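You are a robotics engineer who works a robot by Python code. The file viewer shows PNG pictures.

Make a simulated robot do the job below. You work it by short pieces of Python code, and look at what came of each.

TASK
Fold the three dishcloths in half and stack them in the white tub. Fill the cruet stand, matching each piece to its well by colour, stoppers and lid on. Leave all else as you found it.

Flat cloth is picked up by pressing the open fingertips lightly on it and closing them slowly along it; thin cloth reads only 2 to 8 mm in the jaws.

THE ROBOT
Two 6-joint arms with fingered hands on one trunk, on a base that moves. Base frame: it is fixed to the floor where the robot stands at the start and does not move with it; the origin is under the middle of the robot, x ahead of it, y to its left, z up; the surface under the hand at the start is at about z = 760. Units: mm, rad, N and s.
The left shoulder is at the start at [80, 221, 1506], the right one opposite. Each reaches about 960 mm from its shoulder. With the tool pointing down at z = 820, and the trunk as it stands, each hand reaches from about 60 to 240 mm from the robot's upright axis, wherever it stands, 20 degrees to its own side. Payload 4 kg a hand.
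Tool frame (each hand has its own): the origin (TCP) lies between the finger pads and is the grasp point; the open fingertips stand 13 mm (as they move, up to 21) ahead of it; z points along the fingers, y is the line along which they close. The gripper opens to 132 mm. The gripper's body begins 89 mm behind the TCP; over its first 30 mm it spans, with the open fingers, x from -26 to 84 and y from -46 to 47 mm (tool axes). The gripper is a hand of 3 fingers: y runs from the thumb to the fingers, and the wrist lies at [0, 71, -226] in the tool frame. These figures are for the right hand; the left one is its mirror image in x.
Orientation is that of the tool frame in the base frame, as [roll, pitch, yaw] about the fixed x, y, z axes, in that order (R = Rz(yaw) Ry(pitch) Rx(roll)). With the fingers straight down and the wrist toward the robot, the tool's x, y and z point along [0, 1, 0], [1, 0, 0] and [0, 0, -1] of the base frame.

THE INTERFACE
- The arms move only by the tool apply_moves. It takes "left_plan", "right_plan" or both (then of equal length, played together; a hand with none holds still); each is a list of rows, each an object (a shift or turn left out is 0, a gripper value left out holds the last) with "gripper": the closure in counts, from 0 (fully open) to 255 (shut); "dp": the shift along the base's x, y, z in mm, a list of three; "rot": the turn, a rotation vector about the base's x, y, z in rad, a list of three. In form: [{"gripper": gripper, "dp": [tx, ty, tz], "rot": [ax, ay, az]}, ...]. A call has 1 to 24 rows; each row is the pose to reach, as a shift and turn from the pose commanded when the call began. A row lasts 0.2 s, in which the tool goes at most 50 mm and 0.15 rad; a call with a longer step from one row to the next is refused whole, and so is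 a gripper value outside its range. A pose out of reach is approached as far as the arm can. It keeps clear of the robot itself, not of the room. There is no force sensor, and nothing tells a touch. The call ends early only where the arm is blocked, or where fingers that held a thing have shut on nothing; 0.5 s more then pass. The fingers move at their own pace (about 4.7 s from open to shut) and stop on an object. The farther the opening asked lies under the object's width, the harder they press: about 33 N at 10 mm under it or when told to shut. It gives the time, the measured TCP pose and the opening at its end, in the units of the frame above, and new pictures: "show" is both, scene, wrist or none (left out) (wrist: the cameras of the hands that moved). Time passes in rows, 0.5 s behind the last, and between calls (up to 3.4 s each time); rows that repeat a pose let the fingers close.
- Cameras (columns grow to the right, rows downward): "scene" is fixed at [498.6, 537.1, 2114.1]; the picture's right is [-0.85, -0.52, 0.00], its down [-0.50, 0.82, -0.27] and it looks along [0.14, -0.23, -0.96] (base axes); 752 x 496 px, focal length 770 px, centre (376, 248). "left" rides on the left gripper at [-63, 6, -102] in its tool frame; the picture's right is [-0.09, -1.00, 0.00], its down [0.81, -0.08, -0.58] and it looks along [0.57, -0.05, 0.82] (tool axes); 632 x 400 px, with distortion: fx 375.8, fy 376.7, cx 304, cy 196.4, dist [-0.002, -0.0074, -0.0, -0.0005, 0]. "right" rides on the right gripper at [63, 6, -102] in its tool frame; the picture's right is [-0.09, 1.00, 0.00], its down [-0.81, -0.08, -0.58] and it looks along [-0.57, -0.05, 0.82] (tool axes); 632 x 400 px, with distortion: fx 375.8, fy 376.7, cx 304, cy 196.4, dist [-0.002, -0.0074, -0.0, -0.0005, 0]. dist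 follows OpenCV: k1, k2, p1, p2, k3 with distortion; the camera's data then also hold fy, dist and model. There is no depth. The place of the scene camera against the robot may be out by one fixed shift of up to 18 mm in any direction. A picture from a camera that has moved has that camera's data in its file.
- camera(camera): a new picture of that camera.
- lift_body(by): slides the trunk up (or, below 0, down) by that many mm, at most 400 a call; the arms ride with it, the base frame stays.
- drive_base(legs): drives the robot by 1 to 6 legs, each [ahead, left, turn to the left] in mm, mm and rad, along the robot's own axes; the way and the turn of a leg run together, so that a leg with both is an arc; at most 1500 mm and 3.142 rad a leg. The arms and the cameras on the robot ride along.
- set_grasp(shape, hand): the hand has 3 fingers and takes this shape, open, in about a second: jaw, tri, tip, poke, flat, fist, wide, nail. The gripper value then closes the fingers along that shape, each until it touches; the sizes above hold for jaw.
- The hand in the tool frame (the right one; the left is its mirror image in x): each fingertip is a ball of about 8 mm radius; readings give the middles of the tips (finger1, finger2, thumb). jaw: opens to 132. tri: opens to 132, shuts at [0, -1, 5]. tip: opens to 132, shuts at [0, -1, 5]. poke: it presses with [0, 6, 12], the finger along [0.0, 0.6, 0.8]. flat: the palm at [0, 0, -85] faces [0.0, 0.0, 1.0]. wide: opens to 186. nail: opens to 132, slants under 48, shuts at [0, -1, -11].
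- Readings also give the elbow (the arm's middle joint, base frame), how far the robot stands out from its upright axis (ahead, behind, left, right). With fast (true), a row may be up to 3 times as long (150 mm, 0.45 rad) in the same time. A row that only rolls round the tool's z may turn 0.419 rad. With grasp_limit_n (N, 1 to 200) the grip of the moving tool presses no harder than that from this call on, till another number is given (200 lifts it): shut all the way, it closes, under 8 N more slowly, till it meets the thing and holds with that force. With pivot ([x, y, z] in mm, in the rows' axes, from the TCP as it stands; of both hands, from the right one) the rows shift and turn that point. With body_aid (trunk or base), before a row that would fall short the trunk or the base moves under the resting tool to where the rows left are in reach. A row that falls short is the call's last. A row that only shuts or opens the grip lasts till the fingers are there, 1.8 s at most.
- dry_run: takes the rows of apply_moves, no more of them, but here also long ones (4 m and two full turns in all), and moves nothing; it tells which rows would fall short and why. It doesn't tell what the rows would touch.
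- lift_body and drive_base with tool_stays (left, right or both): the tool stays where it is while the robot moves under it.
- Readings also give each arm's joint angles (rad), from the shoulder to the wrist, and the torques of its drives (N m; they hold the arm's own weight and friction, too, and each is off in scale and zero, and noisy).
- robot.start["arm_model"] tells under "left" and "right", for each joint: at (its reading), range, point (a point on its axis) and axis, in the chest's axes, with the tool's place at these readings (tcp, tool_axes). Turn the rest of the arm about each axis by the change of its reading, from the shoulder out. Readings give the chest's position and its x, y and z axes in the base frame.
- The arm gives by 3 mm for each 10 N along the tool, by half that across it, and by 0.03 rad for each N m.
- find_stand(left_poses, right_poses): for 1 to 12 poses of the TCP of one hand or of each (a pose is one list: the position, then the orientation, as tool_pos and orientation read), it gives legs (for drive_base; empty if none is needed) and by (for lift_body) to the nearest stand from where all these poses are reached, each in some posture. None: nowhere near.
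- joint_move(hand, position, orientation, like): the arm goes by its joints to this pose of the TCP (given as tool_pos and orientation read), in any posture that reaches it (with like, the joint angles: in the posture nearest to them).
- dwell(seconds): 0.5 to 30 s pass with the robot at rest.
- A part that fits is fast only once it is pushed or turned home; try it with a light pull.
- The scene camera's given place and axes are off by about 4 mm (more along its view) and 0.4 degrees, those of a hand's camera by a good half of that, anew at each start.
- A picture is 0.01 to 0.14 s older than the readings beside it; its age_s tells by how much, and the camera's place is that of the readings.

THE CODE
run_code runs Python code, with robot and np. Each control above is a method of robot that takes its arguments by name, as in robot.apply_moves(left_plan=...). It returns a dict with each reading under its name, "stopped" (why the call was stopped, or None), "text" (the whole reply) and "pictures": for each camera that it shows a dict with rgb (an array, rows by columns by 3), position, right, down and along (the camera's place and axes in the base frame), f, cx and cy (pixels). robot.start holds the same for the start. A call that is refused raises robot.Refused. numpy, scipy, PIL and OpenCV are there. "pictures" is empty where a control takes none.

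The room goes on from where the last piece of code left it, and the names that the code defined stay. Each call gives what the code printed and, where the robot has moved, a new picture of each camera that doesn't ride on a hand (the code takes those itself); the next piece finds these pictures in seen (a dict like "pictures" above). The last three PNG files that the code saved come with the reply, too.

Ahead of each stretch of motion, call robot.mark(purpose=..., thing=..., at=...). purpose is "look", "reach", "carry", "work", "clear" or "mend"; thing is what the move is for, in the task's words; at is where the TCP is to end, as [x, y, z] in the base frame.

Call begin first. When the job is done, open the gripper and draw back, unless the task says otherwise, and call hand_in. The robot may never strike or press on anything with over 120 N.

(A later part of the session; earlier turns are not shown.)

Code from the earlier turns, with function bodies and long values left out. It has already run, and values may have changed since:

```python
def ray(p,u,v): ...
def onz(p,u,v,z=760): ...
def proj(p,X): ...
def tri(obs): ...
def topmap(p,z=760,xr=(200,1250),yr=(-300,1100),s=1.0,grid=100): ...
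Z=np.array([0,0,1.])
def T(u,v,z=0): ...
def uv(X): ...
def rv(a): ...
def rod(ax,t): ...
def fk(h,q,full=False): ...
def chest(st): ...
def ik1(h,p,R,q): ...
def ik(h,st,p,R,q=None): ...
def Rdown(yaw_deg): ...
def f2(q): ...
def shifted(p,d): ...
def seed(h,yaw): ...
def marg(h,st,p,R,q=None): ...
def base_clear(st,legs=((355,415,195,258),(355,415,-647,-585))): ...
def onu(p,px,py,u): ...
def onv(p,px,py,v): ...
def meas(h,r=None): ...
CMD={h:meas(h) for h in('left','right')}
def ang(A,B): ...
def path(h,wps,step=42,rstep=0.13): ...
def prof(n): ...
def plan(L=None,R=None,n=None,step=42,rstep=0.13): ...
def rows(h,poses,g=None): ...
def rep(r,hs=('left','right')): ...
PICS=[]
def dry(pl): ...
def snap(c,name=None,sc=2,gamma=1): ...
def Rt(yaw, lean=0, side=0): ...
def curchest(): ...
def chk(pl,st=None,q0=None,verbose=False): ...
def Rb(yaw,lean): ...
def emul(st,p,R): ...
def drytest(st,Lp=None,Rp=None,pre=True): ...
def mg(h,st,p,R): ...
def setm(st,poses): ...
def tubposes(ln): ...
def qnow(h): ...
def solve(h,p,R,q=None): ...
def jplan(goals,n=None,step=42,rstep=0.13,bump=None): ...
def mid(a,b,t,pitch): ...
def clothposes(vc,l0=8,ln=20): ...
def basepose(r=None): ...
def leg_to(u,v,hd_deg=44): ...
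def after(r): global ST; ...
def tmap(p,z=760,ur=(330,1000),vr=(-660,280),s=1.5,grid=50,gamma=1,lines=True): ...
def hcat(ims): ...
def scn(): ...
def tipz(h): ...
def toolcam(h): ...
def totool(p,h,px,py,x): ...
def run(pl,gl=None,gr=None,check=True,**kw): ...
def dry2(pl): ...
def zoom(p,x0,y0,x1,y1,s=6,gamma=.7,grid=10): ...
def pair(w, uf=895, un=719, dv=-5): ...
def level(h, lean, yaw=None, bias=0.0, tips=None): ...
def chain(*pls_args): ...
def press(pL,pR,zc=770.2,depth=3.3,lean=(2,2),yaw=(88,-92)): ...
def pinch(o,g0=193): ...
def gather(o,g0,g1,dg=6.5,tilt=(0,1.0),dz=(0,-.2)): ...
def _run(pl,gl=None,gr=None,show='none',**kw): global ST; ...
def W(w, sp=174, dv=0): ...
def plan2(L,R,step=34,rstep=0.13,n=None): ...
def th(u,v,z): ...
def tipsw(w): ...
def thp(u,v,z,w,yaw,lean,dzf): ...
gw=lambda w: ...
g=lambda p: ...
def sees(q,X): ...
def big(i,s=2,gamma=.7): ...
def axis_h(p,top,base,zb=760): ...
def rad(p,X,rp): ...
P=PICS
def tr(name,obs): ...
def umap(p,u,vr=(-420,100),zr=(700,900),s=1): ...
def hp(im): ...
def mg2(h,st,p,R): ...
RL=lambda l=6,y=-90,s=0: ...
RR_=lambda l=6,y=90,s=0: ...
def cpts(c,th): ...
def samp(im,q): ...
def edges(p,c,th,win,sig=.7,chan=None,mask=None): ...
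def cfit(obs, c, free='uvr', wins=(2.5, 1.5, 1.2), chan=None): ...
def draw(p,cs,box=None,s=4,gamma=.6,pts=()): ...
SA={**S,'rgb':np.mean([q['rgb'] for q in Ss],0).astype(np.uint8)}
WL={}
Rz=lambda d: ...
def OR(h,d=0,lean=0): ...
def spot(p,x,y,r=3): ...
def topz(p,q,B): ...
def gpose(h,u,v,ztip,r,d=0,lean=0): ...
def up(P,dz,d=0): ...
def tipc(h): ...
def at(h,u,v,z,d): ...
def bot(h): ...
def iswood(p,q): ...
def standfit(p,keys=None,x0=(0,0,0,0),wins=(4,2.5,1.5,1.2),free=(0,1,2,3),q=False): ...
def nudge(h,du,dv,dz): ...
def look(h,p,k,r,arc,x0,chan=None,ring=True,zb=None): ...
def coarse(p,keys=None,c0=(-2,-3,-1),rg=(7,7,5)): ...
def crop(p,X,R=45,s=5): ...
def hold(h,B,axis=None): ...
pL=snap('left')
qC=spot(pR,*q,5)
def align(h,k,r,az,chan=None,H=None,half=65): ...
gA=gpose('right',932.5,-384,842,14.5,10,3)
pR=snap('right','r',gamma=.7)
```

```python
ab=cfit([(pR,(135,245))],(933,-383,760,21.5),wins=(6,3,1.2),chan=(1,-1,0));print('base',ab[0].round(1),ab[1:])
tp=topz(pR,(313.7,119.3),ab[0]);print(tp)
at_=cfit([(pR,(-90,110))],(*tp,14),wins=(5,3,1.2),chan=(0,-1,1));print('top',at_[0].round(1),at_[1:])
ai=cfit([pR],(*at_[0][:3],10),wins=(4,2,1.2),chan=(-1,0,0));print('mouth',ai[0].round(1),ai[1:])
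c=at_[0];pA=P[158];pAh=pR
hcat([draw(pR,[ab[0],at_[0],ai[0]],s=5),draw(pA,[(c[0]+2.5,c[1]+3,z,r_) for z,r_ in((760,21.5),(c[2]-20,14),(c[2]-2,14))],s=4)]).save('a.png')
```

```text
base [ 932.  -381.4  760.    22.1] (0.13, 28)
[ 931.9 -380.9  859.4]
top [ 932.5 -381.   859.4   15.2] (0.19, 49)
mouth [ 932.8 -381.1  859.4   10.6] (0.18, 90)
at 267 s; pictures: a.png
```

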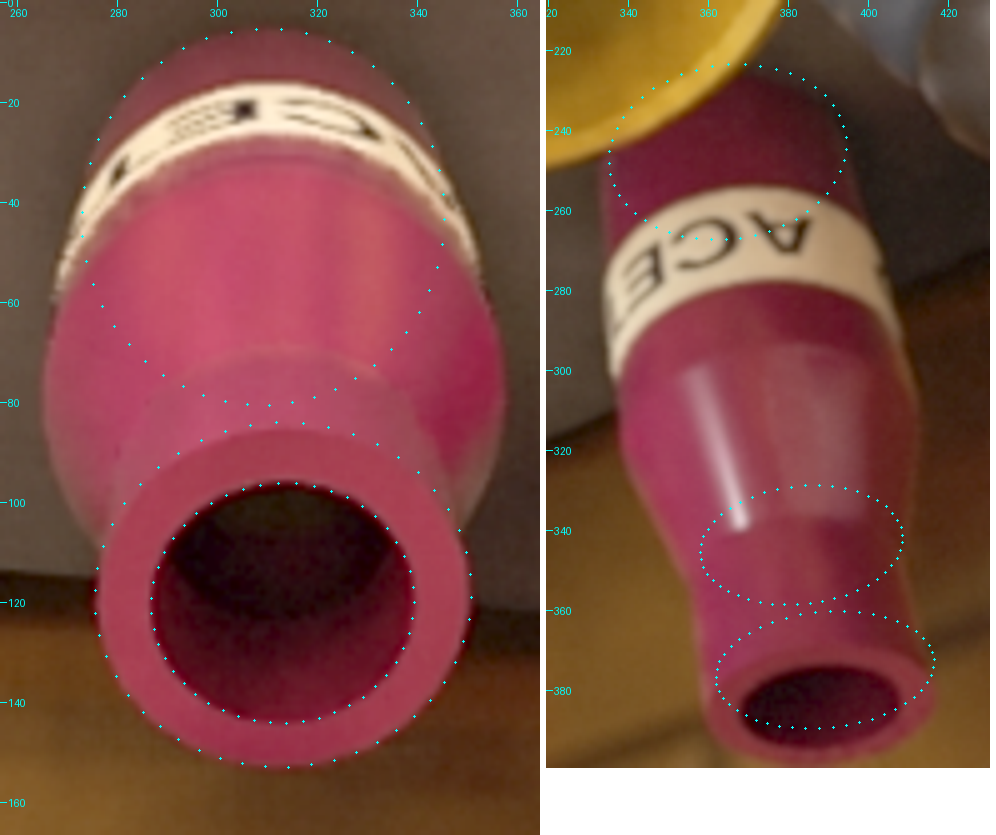

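```python
gA=gpose('right',932,-381.6,851.5,14.8,10,3)
run(plan(R=[up(gA,20),gA],step=24));pA0=snap('right')
m=cfit([pAh,pA0],(932,-381.2,861,10.5),free='uvzr',wins=(6,3,1.2),chan=(-1,0,0));print('mouth',m[0].round(1),m[1:]);mA=m[0]
b0=cfit([(pA0,(135,245))],(932,-381.4,760,22),wins=(4,2,1.2),chan=(1,-1,0),free='uv');m0=cfit([pA0],mA,wins=(3,1.2),chan=(-1,0,0),free='uv')
run({'right':[gA]},gr=255);pR=snap('right')
b1=cfit([(pR,(135,245))],(932,-381.4,760,22),wins=(5,2,1.2),chan=(1,-1,0),free='uv');m1=cfit([pR],mA,wins=(8,4,1.2),chan=(-1,0,0),free='uv')
print(b0[0].round(1),m0[0].round(1),b1[0].round(1),m1[0].round(1),tipc('right'))
draw(pR,[b1[0],m1[0]],box=(200,0,420,260),s=4).save('a.png')
```

```text
t 267.7 stopped None chest [ 327.  -284.7 1448. ]
  right uvz [ 932.3 -382.3  855.3] err [ 0.3  0.7 -0.7] 0.006 w 49.6 q [-0.36 0.45 1.10 -0.70 -1.64 -1.38] tau [1.70 18.72 5.71 -0.43 0.12 -0.07]
mouth [ 930.8 -381.3  863.2   10.3] (0.2, 180)
t 271.0 stopped None chest [ 327.1 -284.7 1447.9]
  right uvz [ 932.1 -382.7  855.7] err [ 0.1  0.4 -0.3] 0.005 w 21.1 q [-0.36 0.45 1.11 -0.70 -1.64 -1.38] tau [1.15 20.16 6.02 -0.61 0.00 -0.08]
[ 931.9 -381.2  760.    22. ] [ 930.8 -381.2  863.2   10.3] [ 932.8 -383.5  760.    22. ] [ 932.2 -380.7  863.2   10.3] [ 934.9 -379.9  851.3   11.8]
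at 271 s; pictures: scene, a.png
```

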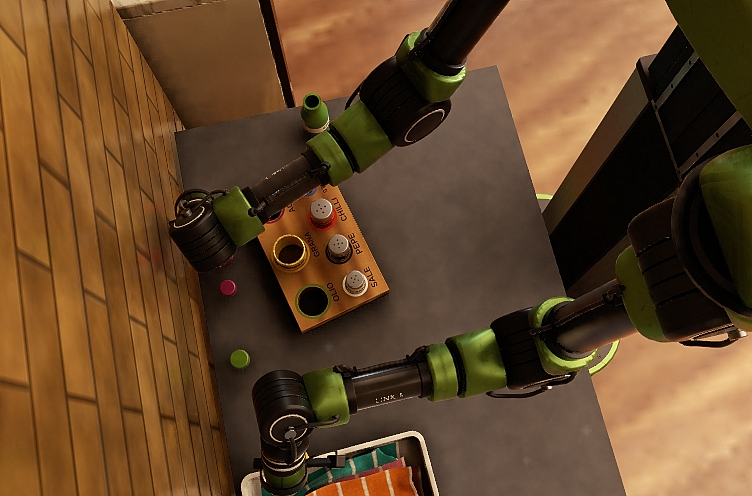

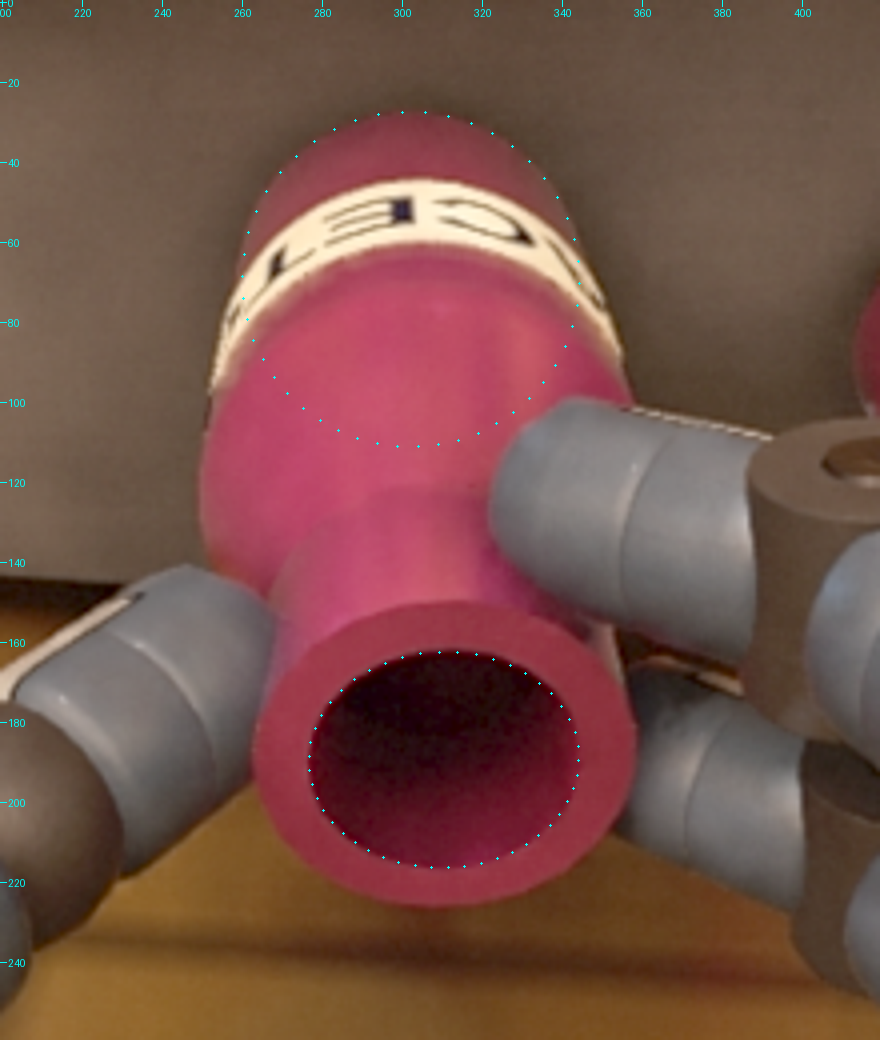

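```python
hold('right',(932.6,-383.5,760),(.5,2.8,103))
robot.mark(purpose='carry',thing='magenta vinegar bottle',at=list(at('right',827.6,-442,770,17)[0]))
run(plan(R=[at('right',931,-383.5,785,0),at('right',915,-393,816,4),at('right',850,-432,820,14),at('right',829,-441.5,815,17),at('right',827.6,-442,807,17)],step=30))
pR=snap('right','r',gamma=.7)
w_,b_=align('right','acet',22,207,chan=(1,-1,0),half=55)
B=bot('right');m1=cfit([pR],(B[0]-1,B[1]-.5,B[2]+103.2,10.3),wins=(6,3,1.2),chan=(-1,0,0),free='uv');print(m1[0].round(1),m1[1:])
```

```text
in tool [ 4.5 -0.8 95.6]
t 273.0 stopped None chest [ 326.7 -285.  1448. ]
  right uvz [ 826.9 -444.1  903. ] err [-0.2  0.1  0.3] 0.006 w 21.1 q [-0.29 0.05 1.79 -0.65 -1.63 -1.84] tau [0.99 11.53 6.15 -0.58 0.31 -0.06]
stand [-3.7 -7.2 -1.6  0. ] res 0.2 {'acet': 49, 'gran': 37, 'olio': 53}
well [ 827.4 -442.4  799.4   28.4] piece [ 827.8 -441.3  807.3   22.9] (0.18, 25) bot [ 826.9 -441.5  807.3]
[ 826.6 -442.3  910.5   10.3] (0.39, 87)
at 273 s; pictures: scene, r.png, a.png
```

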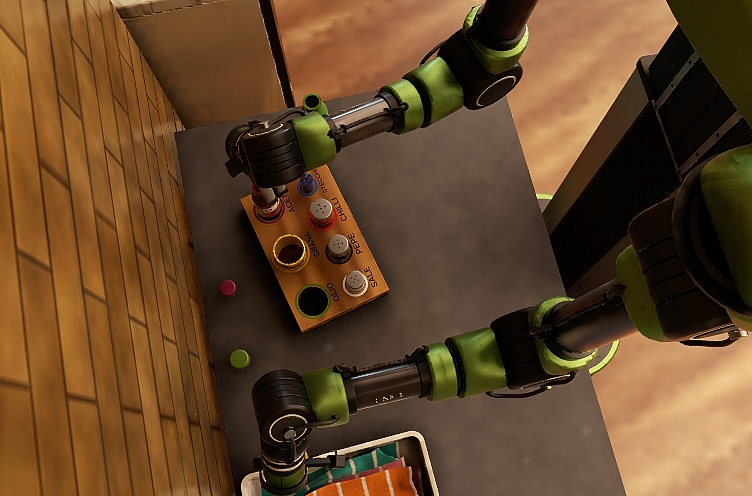

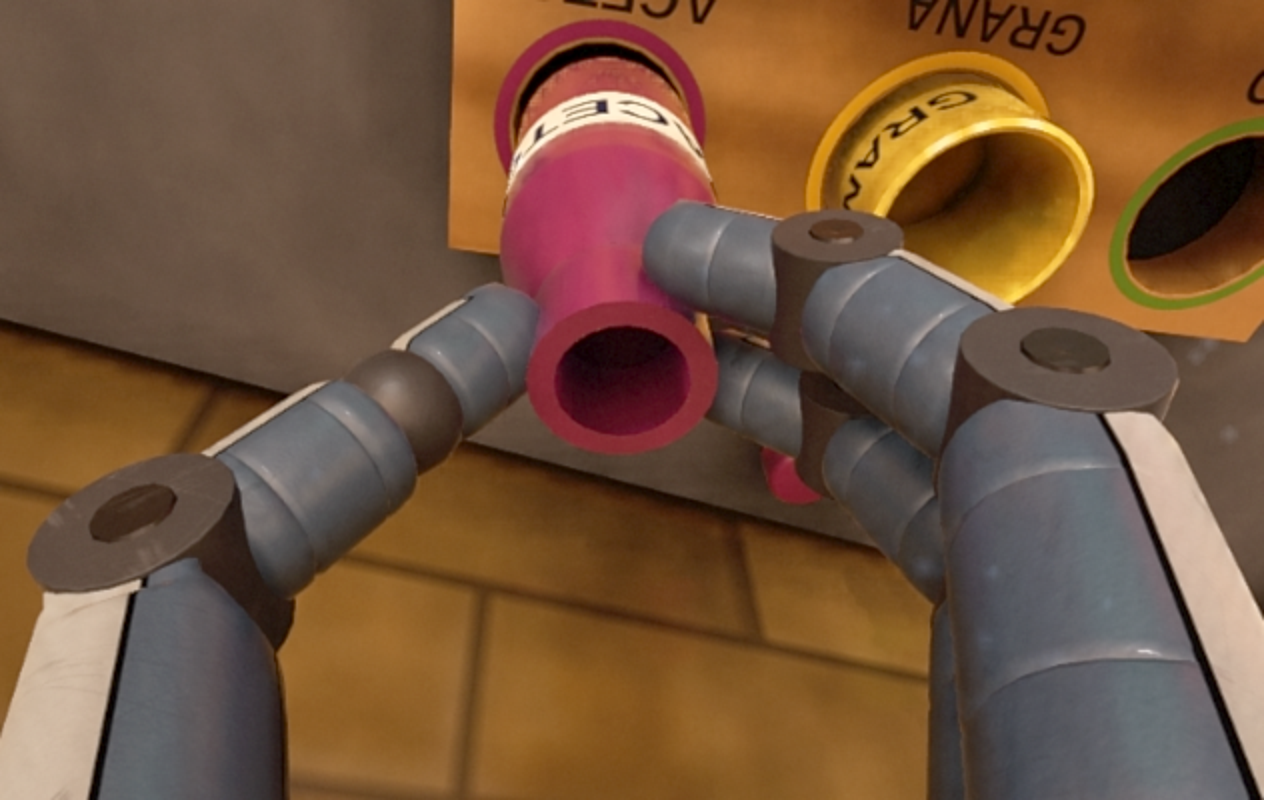

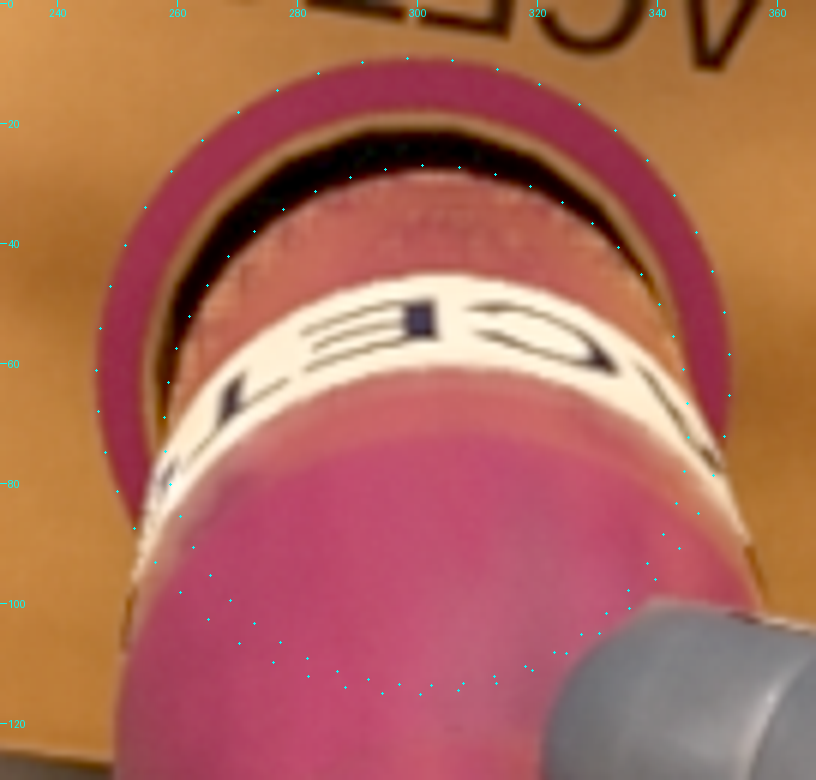

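```python
def insert(h,du,dv,zf=768.3):
    z0=bot(h)[2];e0=(meas(h)[0]-CMD[h][0])[2]
    run({h:[nudge(h,du*.8,dv*.8,-4),nudge(h,du,dv,801-z0),nudge(h,du,dv,798-z0),nudge(h,du,dv,793.5-z0)]})
    e=(meas(h)[0]-CMD[h][0])[2]-e0;assert e<1.2,e
    dz=bot(h)[2]-zf;run({h:[nudge(h,0,0,-z) for z in(7,15,dz-4,dz-1,dz)]});print('bottom',bot(h))
insert('right',.3,-.7)
pR=snap('right');draw(pR,[w_],box=(200,0,420,260),s=3).save('a.png')
m1=cfit([pR],(827,-442.3,bot('right')[2]+103.2,10.3),wins=(6,3,1.2),chan=(-1,0,0),free='uv');print(m1[0].round(1),m1[1:])
```

```text
t 274.6 stopped None chest [ 326.3 -285.1 1448. ]
  right uvz [ 827.4 -444.9  889.3] err [-0.1 -0.   0.4] 0.001 w 20.7 q [-0.29 0.04 1.76 -0.65 -1.59 -1.81] tau [1.80 11.35 6.58 -0.46 0.36 -0.11]
t 275.8 stopped None chest [ 326.2 -285.  1448. ]
  right uvz [ 827.6 -444.3  865.1] err [0.2 0.6 1.6] 0.003 w 20.7 q [-0.29 0.04 1.70 -0.65 -1.54 -1.77] tau [1.79 9.75 5.35 -0.51 0.18 -0.14]
bottom [ 828.4 -442.1  769.4]
[ 827.1 -442.7  872.6   10.3] (0.29, 73)
at 276 s; pictures: scene, a.png
```

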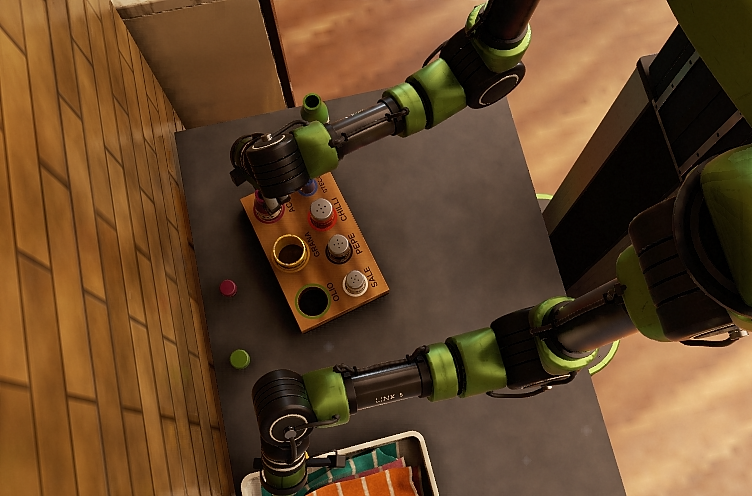

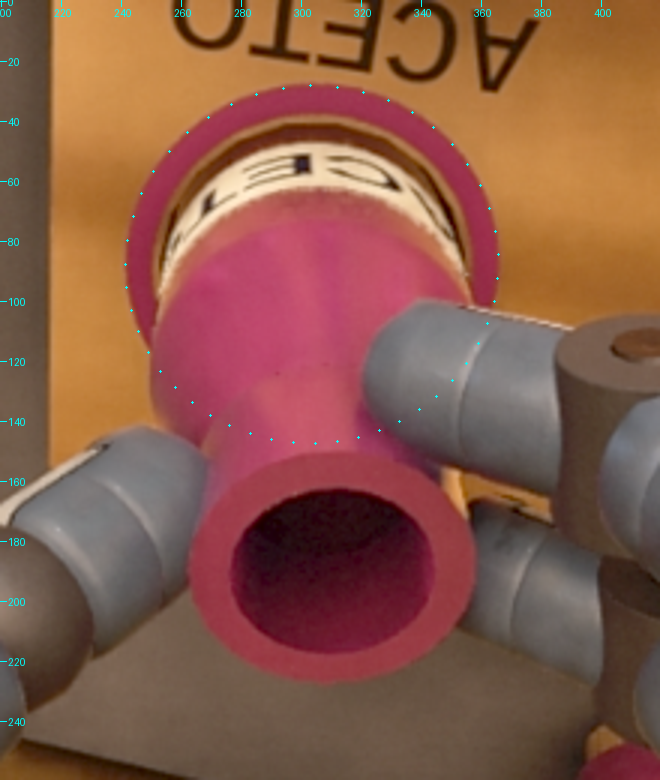

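```python
robot.mark(purpose='clear',thing='magenta vinegar bottle',at=list(CMD['right'][0]+Z*45))
run({'right':[CMD['right']]},gr=gw(42))
gO=gpose('right',712,-598,858,16.5,10,0)
robot.mark(purpose='reach',thing='green oil bottle',at=list(gO[0]))
run(plan(R=[nudge('right',0,0,38),(T(785,-505,920),OR('right',20,2)),up(gO,58),up(gO,54)],step=38),gr=gw(52))
pR=snap('right','r',gamma=.7);pOh=pR
```

```text
t 277.1 stopped None chest [ 326.1 -285.  1448. ]
  right uvz [ 827.3 -444.3  864.4] err [-0.1  0.5  0.9] 0.003 w 42.5 q [-0.29 0.04 1.69 -0.65 -1.54 -1.77] tau [1.51 11.17 5.46 -0.48 0.18 -0.11]
t 279.7 stopped None chest [ 325.5 -285.4 1448. ]
  right uvz [ 712.  -599.5  916.9] err [-0.2 -0.2  0.4] 0.002 w 51.4 q [0.08 -0.21 2.10 -0.67 -1.66 -1.96] tau [0.66 4.76 5.32 -0.49 0.34 -0.06]
at 280 s; pictures: scene, r.png
```

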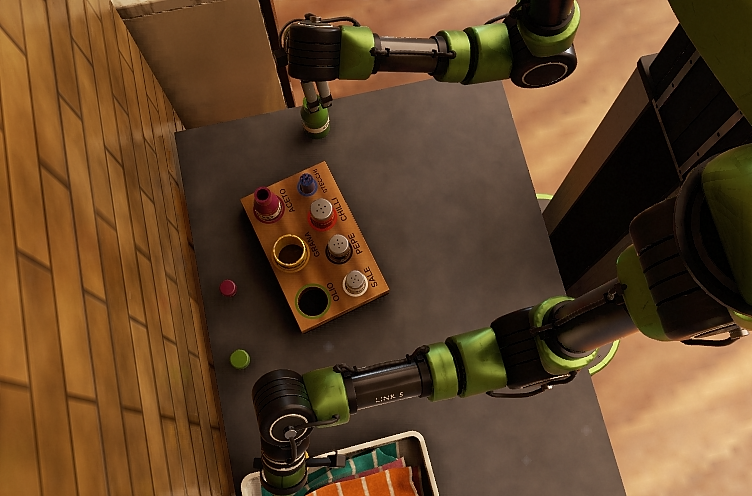

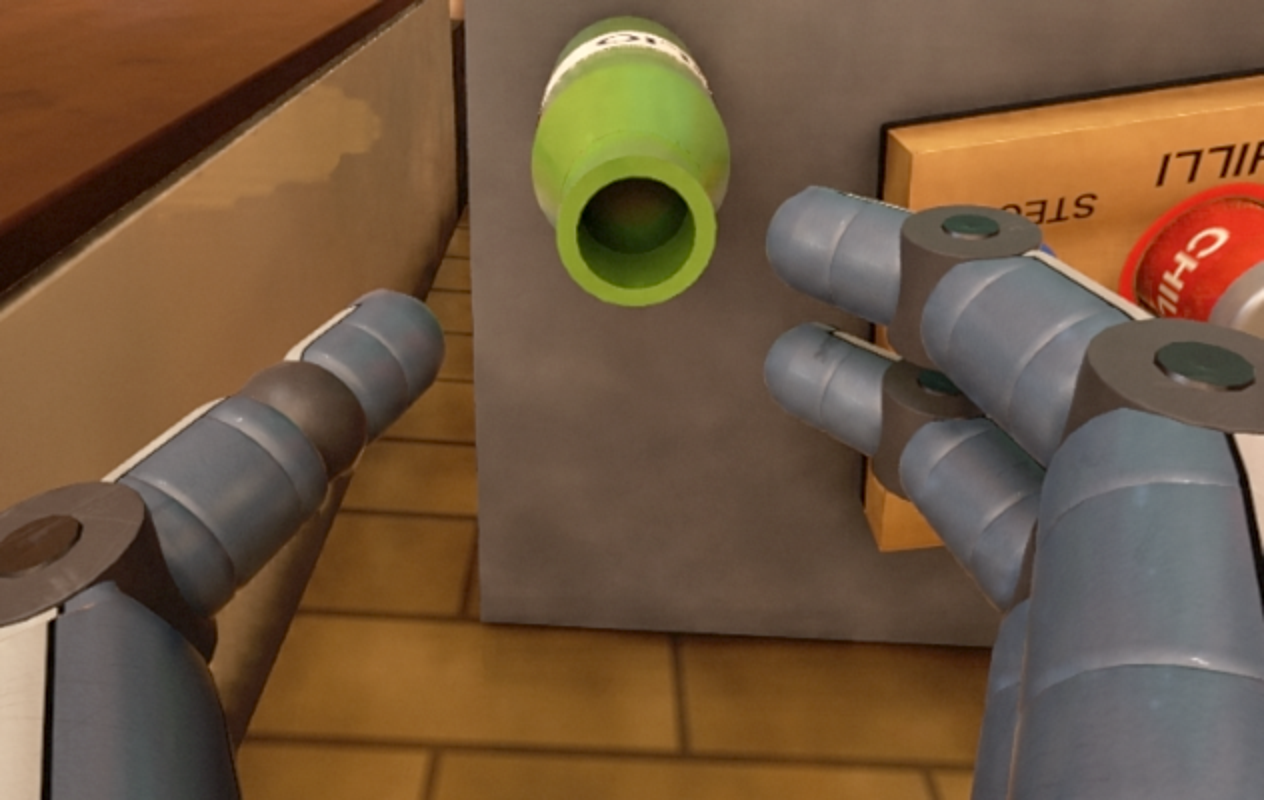

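```python
ob=cfit([(pR,(130,250))],(711,-593,760,25),wins=(8,4,2,1.2),chan=(0,1,-1));print('base',ob[0].round(1),ob[1:])
tp=topz(pR,(318,115.5),ob[0]);print(tp)
oi=cfit([pR],(*tp,12),wins=(4,2,1.2),chan=(0,-1,0));print('mouth',oi[0].round(1),oi[1:])
ot=cfit([(pR,(-80,100))],(*oi[0][:3],16.5),wins=(4,2,1.2),chan=(0,1,-1));print('top',ot[0].round(1),ot[1:])
draw(pR,[ob[0],oi[0],ot[0]],s=5).save('a.png')
print(uv(onz(SA,311.6,100.9,tp[2])))
```

```text
base [ 710.4 -594.3  760.    24.6] (0.19, 30)
[ 710.3 -593.9  871. ]
mouth [ 711.1 -594.   871.    12.5] (0.19, 90)
top [ 710.9 -594.   871.    17. ] (0.16, 45)
[ 715.  -590.3  871. ]
at 280 s; pictures: a.png
```

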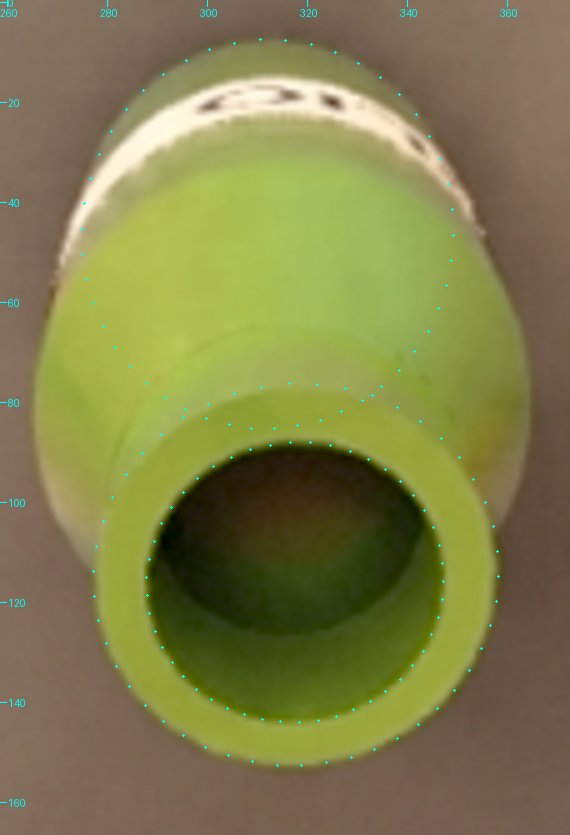

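```python
gO=gpose('right',709.8,-594.6,863,16.8,10,0)
run(plan(R=[up(gO,20),gO],step=24));pO0=snap('right')
m=cfit([pOh,pO0],(710,-594,874,12.3),free='uvzr',wins=(6,3,1.2),chan=(0,-1,0));print('mouth',m[0].round(1),m[1:]);mO=m[0]
b0=cfit([(pO0,(135,245))],(710.4,-594.3,760,24.6),wins=(4,2,1.2),chan=(0,1,-1),free='uv');m0=cfit([pO0],mO,wins=(3,1.2),chan=(0,-1,0),free='uv')
run({'right':[gO]},gr=255);pR=snap('right')
b1=cfit([(pR,(135,245))],b0[0],wins=(6,3,1.2),chan=(0,1,-1),free='uv');m1=cfit([pR],mO,wins=(8,4,1.2),chan=(0,-1,0),free='uv')
print(b0[0].round(1),m0[0].round(1),b1[0].round(1),m1[0].round(1),tipc('right'))
draw(pR,[b1[0],m1[0]],box=(200,0,420,260),s=4).save('a.png')
```

```text
t 280.9 stopped None chest [ 325.5 -285.4 1448. ]
  right uvz [ 709.5 -595.3  867.8] err [-0.5  0.5  0.3] 0.002 w 51.4 q [0.07 -0.23 1.97 -0.67 -1.55 -1.86] tau [0.97 3.88 5.24 -0.49 0.25 -0.05]
mouth [ 710.1 -594.2  873.4   12.3] (0.19, 180)
t 283.2 stopped None chest [ 325.4 -285.5 1448. ]
  right uvz [ 709.5 -595.   867.4] err [-0.5  0.8 -0.1] 0.002 w 23.7 q [0.07 -0.23 1.97 -0.67 -1.55 -1.86] tau [1.52 5.06 5.43 -0.51 0.26 -0.09]
[ 710.6 -594.3  760.    24.6] [ 710.1 -594.1  873.4   12.3] [ 710.5 -594.1  760.    24.6] [ 711.1 -592.9  873.4   12.3] [ 713.8 -591.3  863.1   13.4]
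at 283 s; pictures: scene, a.png
```

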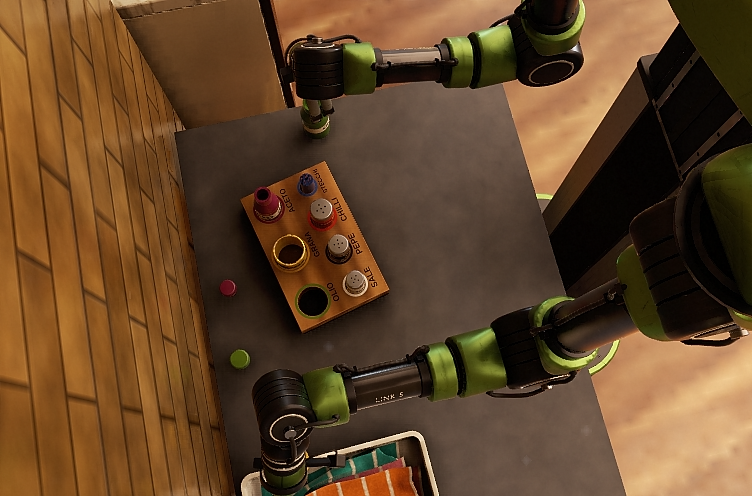

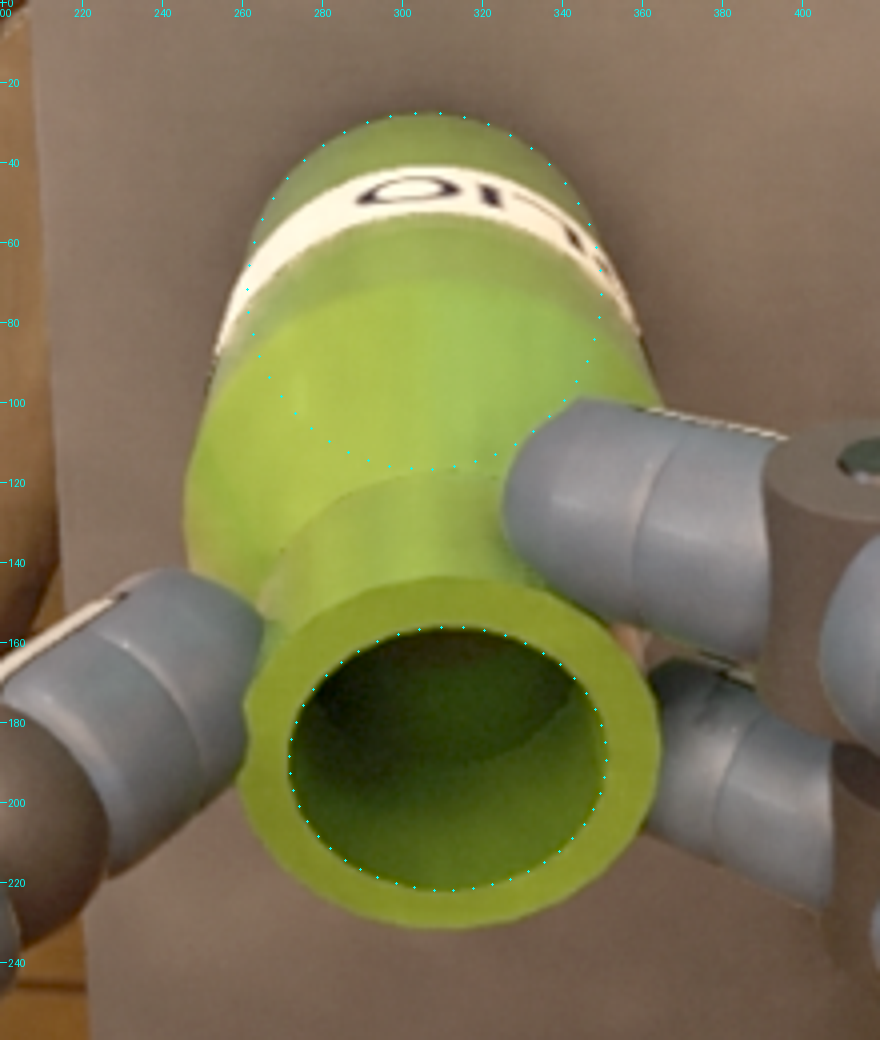

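```python
hold('right',(710.4,-594.1,760),(1.0,1.0,113))
robot.mark(purpose='carry',thing='green oil bottle',at=list(at('right',784.6,-259,770,42)[0]))
pl=plan(R=[at('right',710.4,-594,795,1),at('right',718,-560,852,9),at('right',740,-470,866,23),at('right',768,-340,864,37),at('right',783,-265,848,42),at('right',784.6,-259,825,42),at('right',784.6,-259,807,42)],step=36)
chk(pl);run(pl)
pR=snap('right','r',gamma=.7)
w_,b_=align('right','olio',24.6,232,chan=(0,1,0),half=55)
B=bot('right');m1=cfit([pR],(B[0]-.5,B[1]-.5,B[2]+113.4,12.3),wins=(6,3,1.2),chan=(0,-1,0),free='uv');print(m1[0].round(1),m1[1:])
```

```text
in tool [ -1.1   0.6 107.4]
right 14 bad [] qmin [-0.72 -0.23 1.69 -0.69 -1.80 -2.09] qmax [0.06 0.17 2.22 -0.66 -1.58 -1.88] end [-0.72 0.16 1.69 -0.68 -1.66 -1.88] maxstep 0.10
    elbow end [ 473.4 -444.8 1083.6] zmin 1071 vmax -442 wrist end [ 728.4 -220.9 1140.5] umax 728 vmax -221
t 286.5 stopped None chest [ 326.3 -284.6 1448. ]
  right uvz [ 783.7 -260.6  913.9] err [-0.6  0.9 -0.5] 0.004 w 22.9 q [-0.72 0.15 1.71 -0.68 -1.67 -1.89] tau [1.78 14.09 6.46 -0.54 0.31 -0.03]
stand [-2.1 -6.3 -3.  -0. ] res 0.11 {'gran': 18, 'olio': 49}
well [ 785.8 -258.   798.    31.5] piece [ 784.  -259.   806.5   25.9] (0.16, 25) bot [ 783.7 -258.1  806.5]
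[ 783.1 -257.2  919.9   12.3] (0.29, 74)
at 287 s; pictures: scene, r.png, a.png
```

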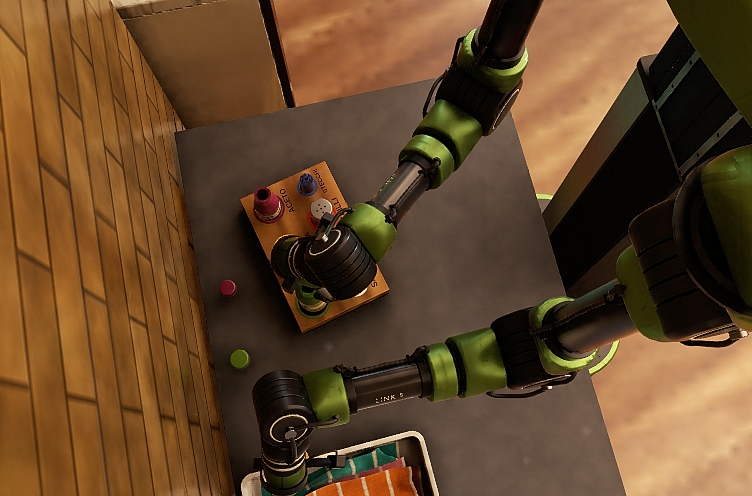

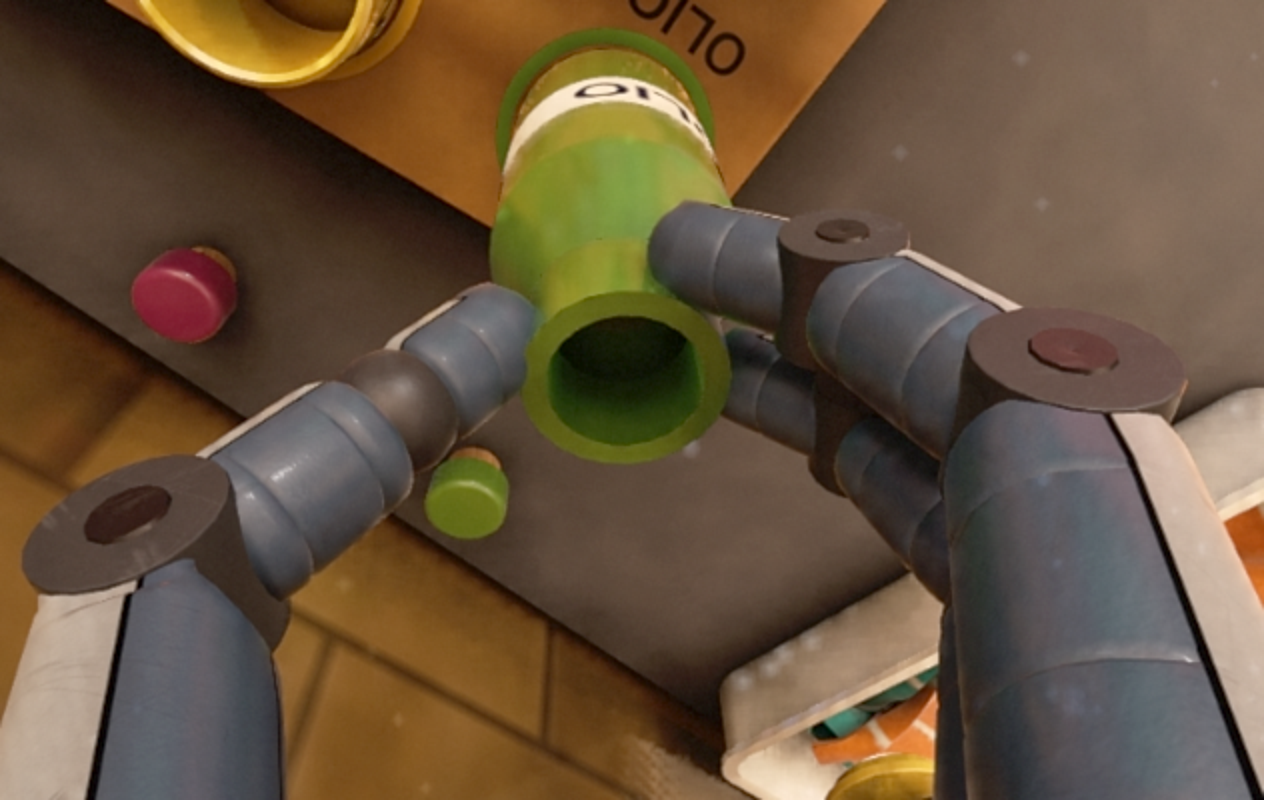

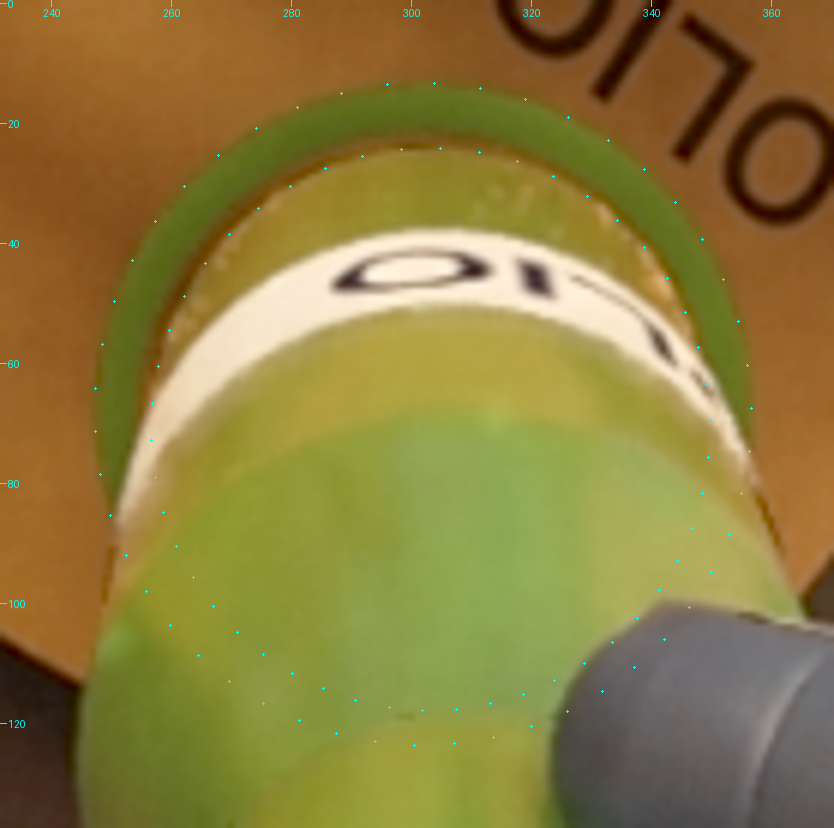

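```python
e=meas('right')[0]-CMD['right'][0]
hold('right',(783.2,-260.0,806.5),(.2,3.0,113))
tg=lambda z:(at('right',785.5,-258.3,z,0)[0]-e,at('right',785.5,-258.3,z,0)[1])
run({'right':[tg(803.5),tg(800.8)]})
pR=snap('right');zoom(pR,230,0,380,130,s=6).save('a.png');print(bot('right'))
```

```text
in tool [  0.8  -0.1 107.4]
t 287.4 stopped None chest [ 326.3 -284.4 1447.9]
  right uvz [ 786.3 -261.9  908.1] err [ 0.1  0.8 -0.5] 0.004 w 22.9 q [-0.71 0.13 1.71 -0.66 -1.63 -1.87] tau [1.17 13.85 6.02 -0.59 0.37 -0.05]
[ 786.3 -258.6  800.7]
at 287 s; pictures: scene, a.png
```

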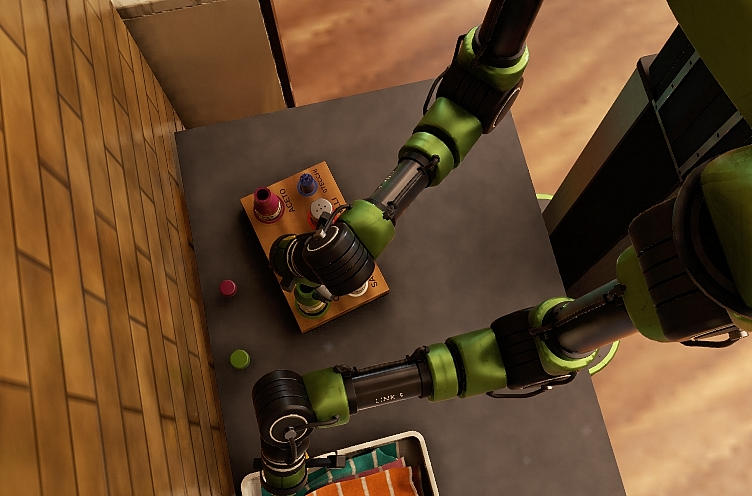

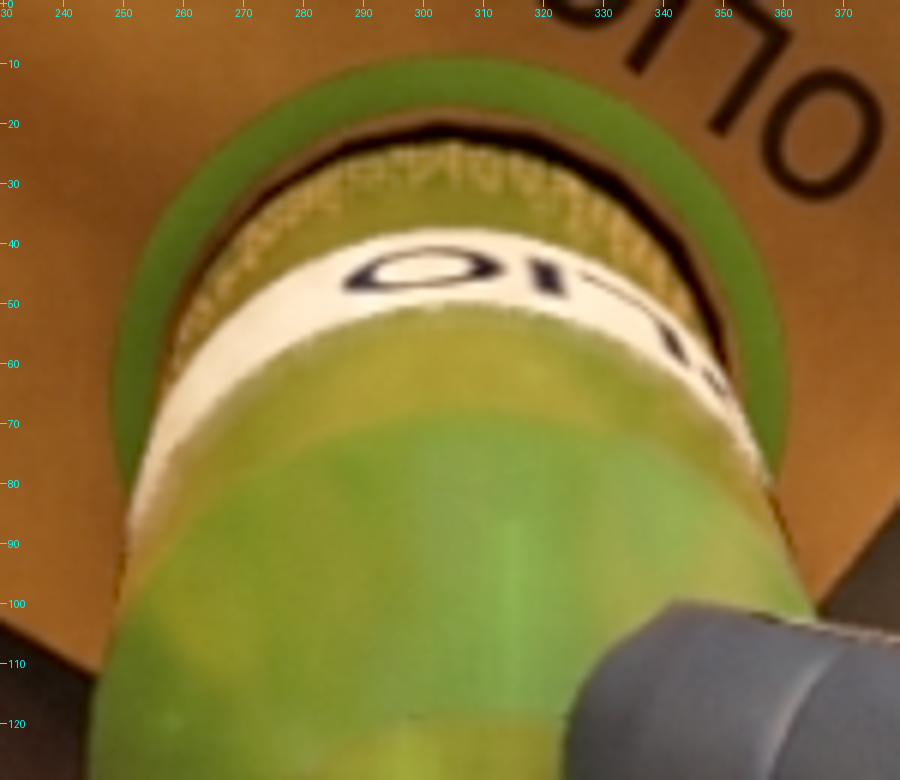

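```python
e0=(meas('right')[0]-CMD['right'][0])[2]
run({'right':[nudge('right',-.5,.4,-z) for z in(1,4,7.5)]})
e=(meas('right')[0]-CMD['right'][0])[2]-e0;assert e<1.3,e
dz=bot('right')[2]-768;run({'right':[nudge('right',0,0,-z) for z in(7,15,dz-4,dz-1,dz)]});print(bot('right'))
pR=snap('right','r',gamma=.7)
```

```text
t 288.3 stopped None chest [ 326.3 -284.4 1448. ]
  right uvz [ 785.7 -260.9  901.5] err [-0.1  1.4  0.4] 0.004 w 22.9 q [-0.71 0.13 1.69 -0.66 -1.62 -1.86] tau [0.98 13.54 6.16 -0.58 0.36 -0.06]
t 289.6 stopped None chest [ 325.7 -284.5 1448.1]
  right uvz [ 785.4 -261.2  876.7] err [-0.3  1.1  1.7] 0.004 w 23.7 q [-0.71 0.12 1.63 -0.66 -1.56 -1.81] tau [1.36 11.95 5.14 -0.51 0.30 -0.02]
[ 785.6 -257.8  769.4]
at 290 s; pictures: scene, r.png
```

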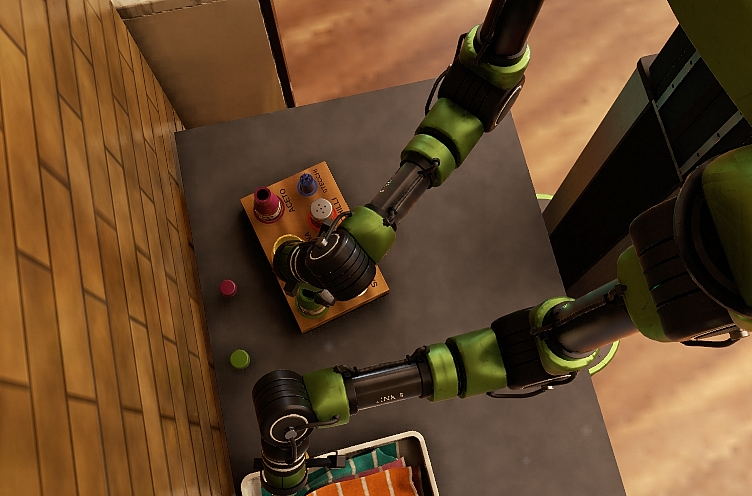

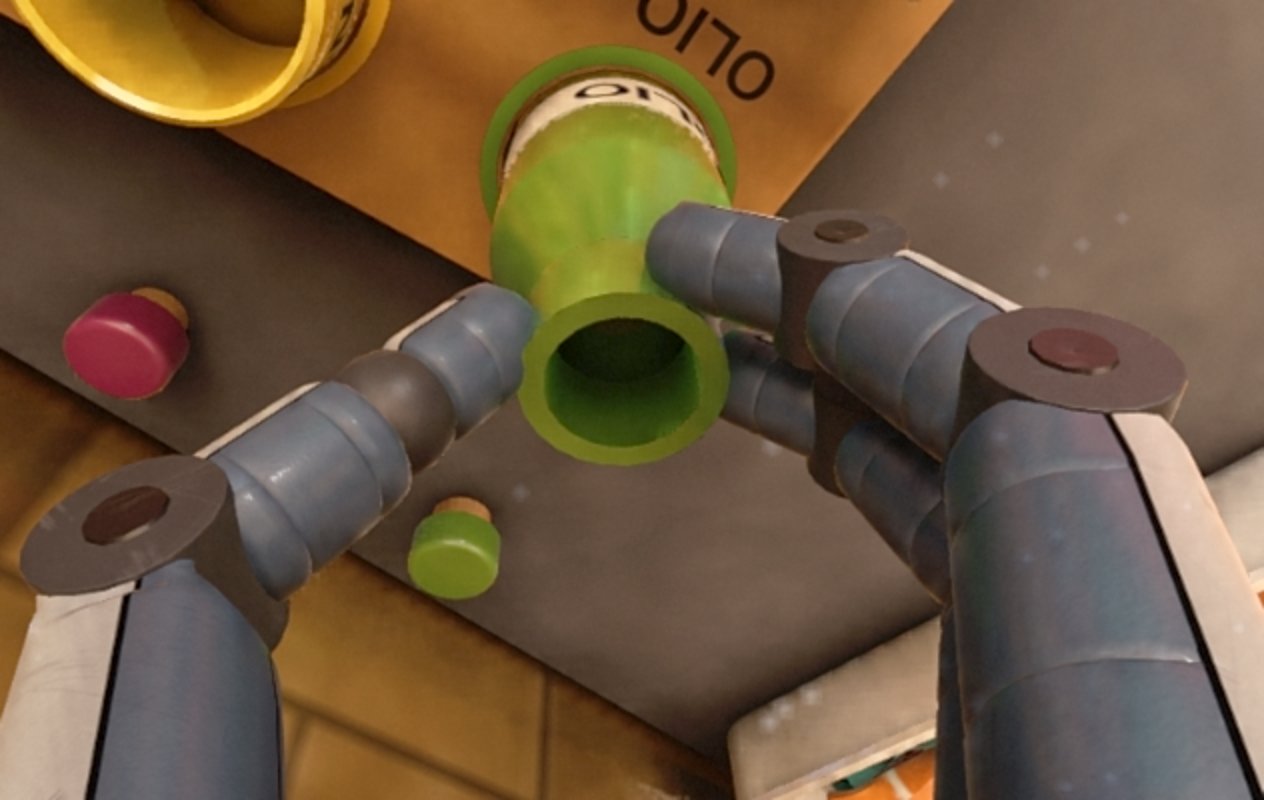

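```python
st=(323,-286,44,1448)
for d,l in((10,4),(15,4),(20,3),(25,3),(20,6)):
    gM=gpose('right',926.5,-314,785,14.5,d,l);print(d,l,mg2('right',st,*gM)[0].round(2),f2(mg2('right',st,*gM)[1]))
RP=[i for i,q in enumerate(PICS) if q.get('cam')=='right']
tr('mst',[(pAh,(431,61.5)),(pR,(59,177)),(P[RP[-3]],(89,150.5))])
robot.mark(purpose='clear',thing='green oil bottle',at=list(CMD['right'][0]+Z*40))
run({'right':[CMD['right']]},gr=gw(46))
```

```text
10 4 0.35 [-0.48 0.62 0.60 -0.69 -1.45 -1.07]
15 4 0.42 [-0.48 0.59 0.67 -0.70 -1.42 -1.15]
20 3 0.44 [-0.48 0.58 0.69 -0.71 -1.38 -1.24]
25 3 0.49 [-0.48 0.54 0.74 -0.72 -1.34 -1.32]
20 6 0.53 [-0.48 0.52 0.78 -0.72 -1.37 -1.23]
mst [ 925.  -316.9  793.4] [0.4, 0.5, 0.1]
t 290.7 stopped None chest [ 326.  -284.5 1448. ]
  right uvz [ 785.6 -261.4  874.9] err [-0.1  0.9 -0.1] 0.004 w 46.2 q [-0.71 0.12 1.62 -0.66 -1.56 -1.81] tau [1.09 12.20 5.86 -0.45 0.19 -0.06]
at 291 s; pictures: scene
```

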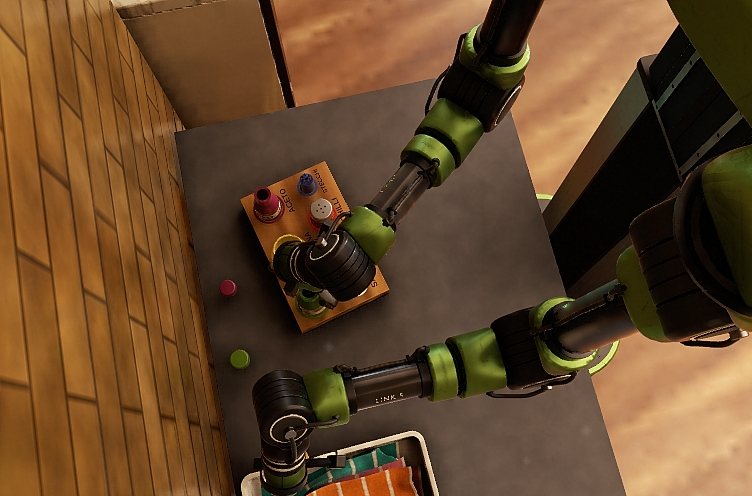

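```python
gM=gpose('right',925,-316.8,785,14.5,18,2)
robot.mark(purpose='reach',thing='magenta stopper',at=list(gM[0]))
run(plan(R=[nudge('right',0,0,36),(T(850,-285,912),OR('right',38,1)),(T(915,-313,885),OR('right',21,2)),up(gM,48)],step=36),gr=gw(46))
pR=snap('right','r',gamma=.7);pMh=pR
```

```text
t 293.1 stopped None chest [ 326.7 -284.5 1448. ]
  right uvz [ 924.8 -317.5  837. ] err [-0.5  0.7 -0.5] 0.002 w 45.1 q [-0.48 0.51 0.95 -0.69 -1.56 -1.35] tau [0.94 20.24 4.93 -0.43 0.05 -0.08]
at 293 s; pictures: scene, r.png
```

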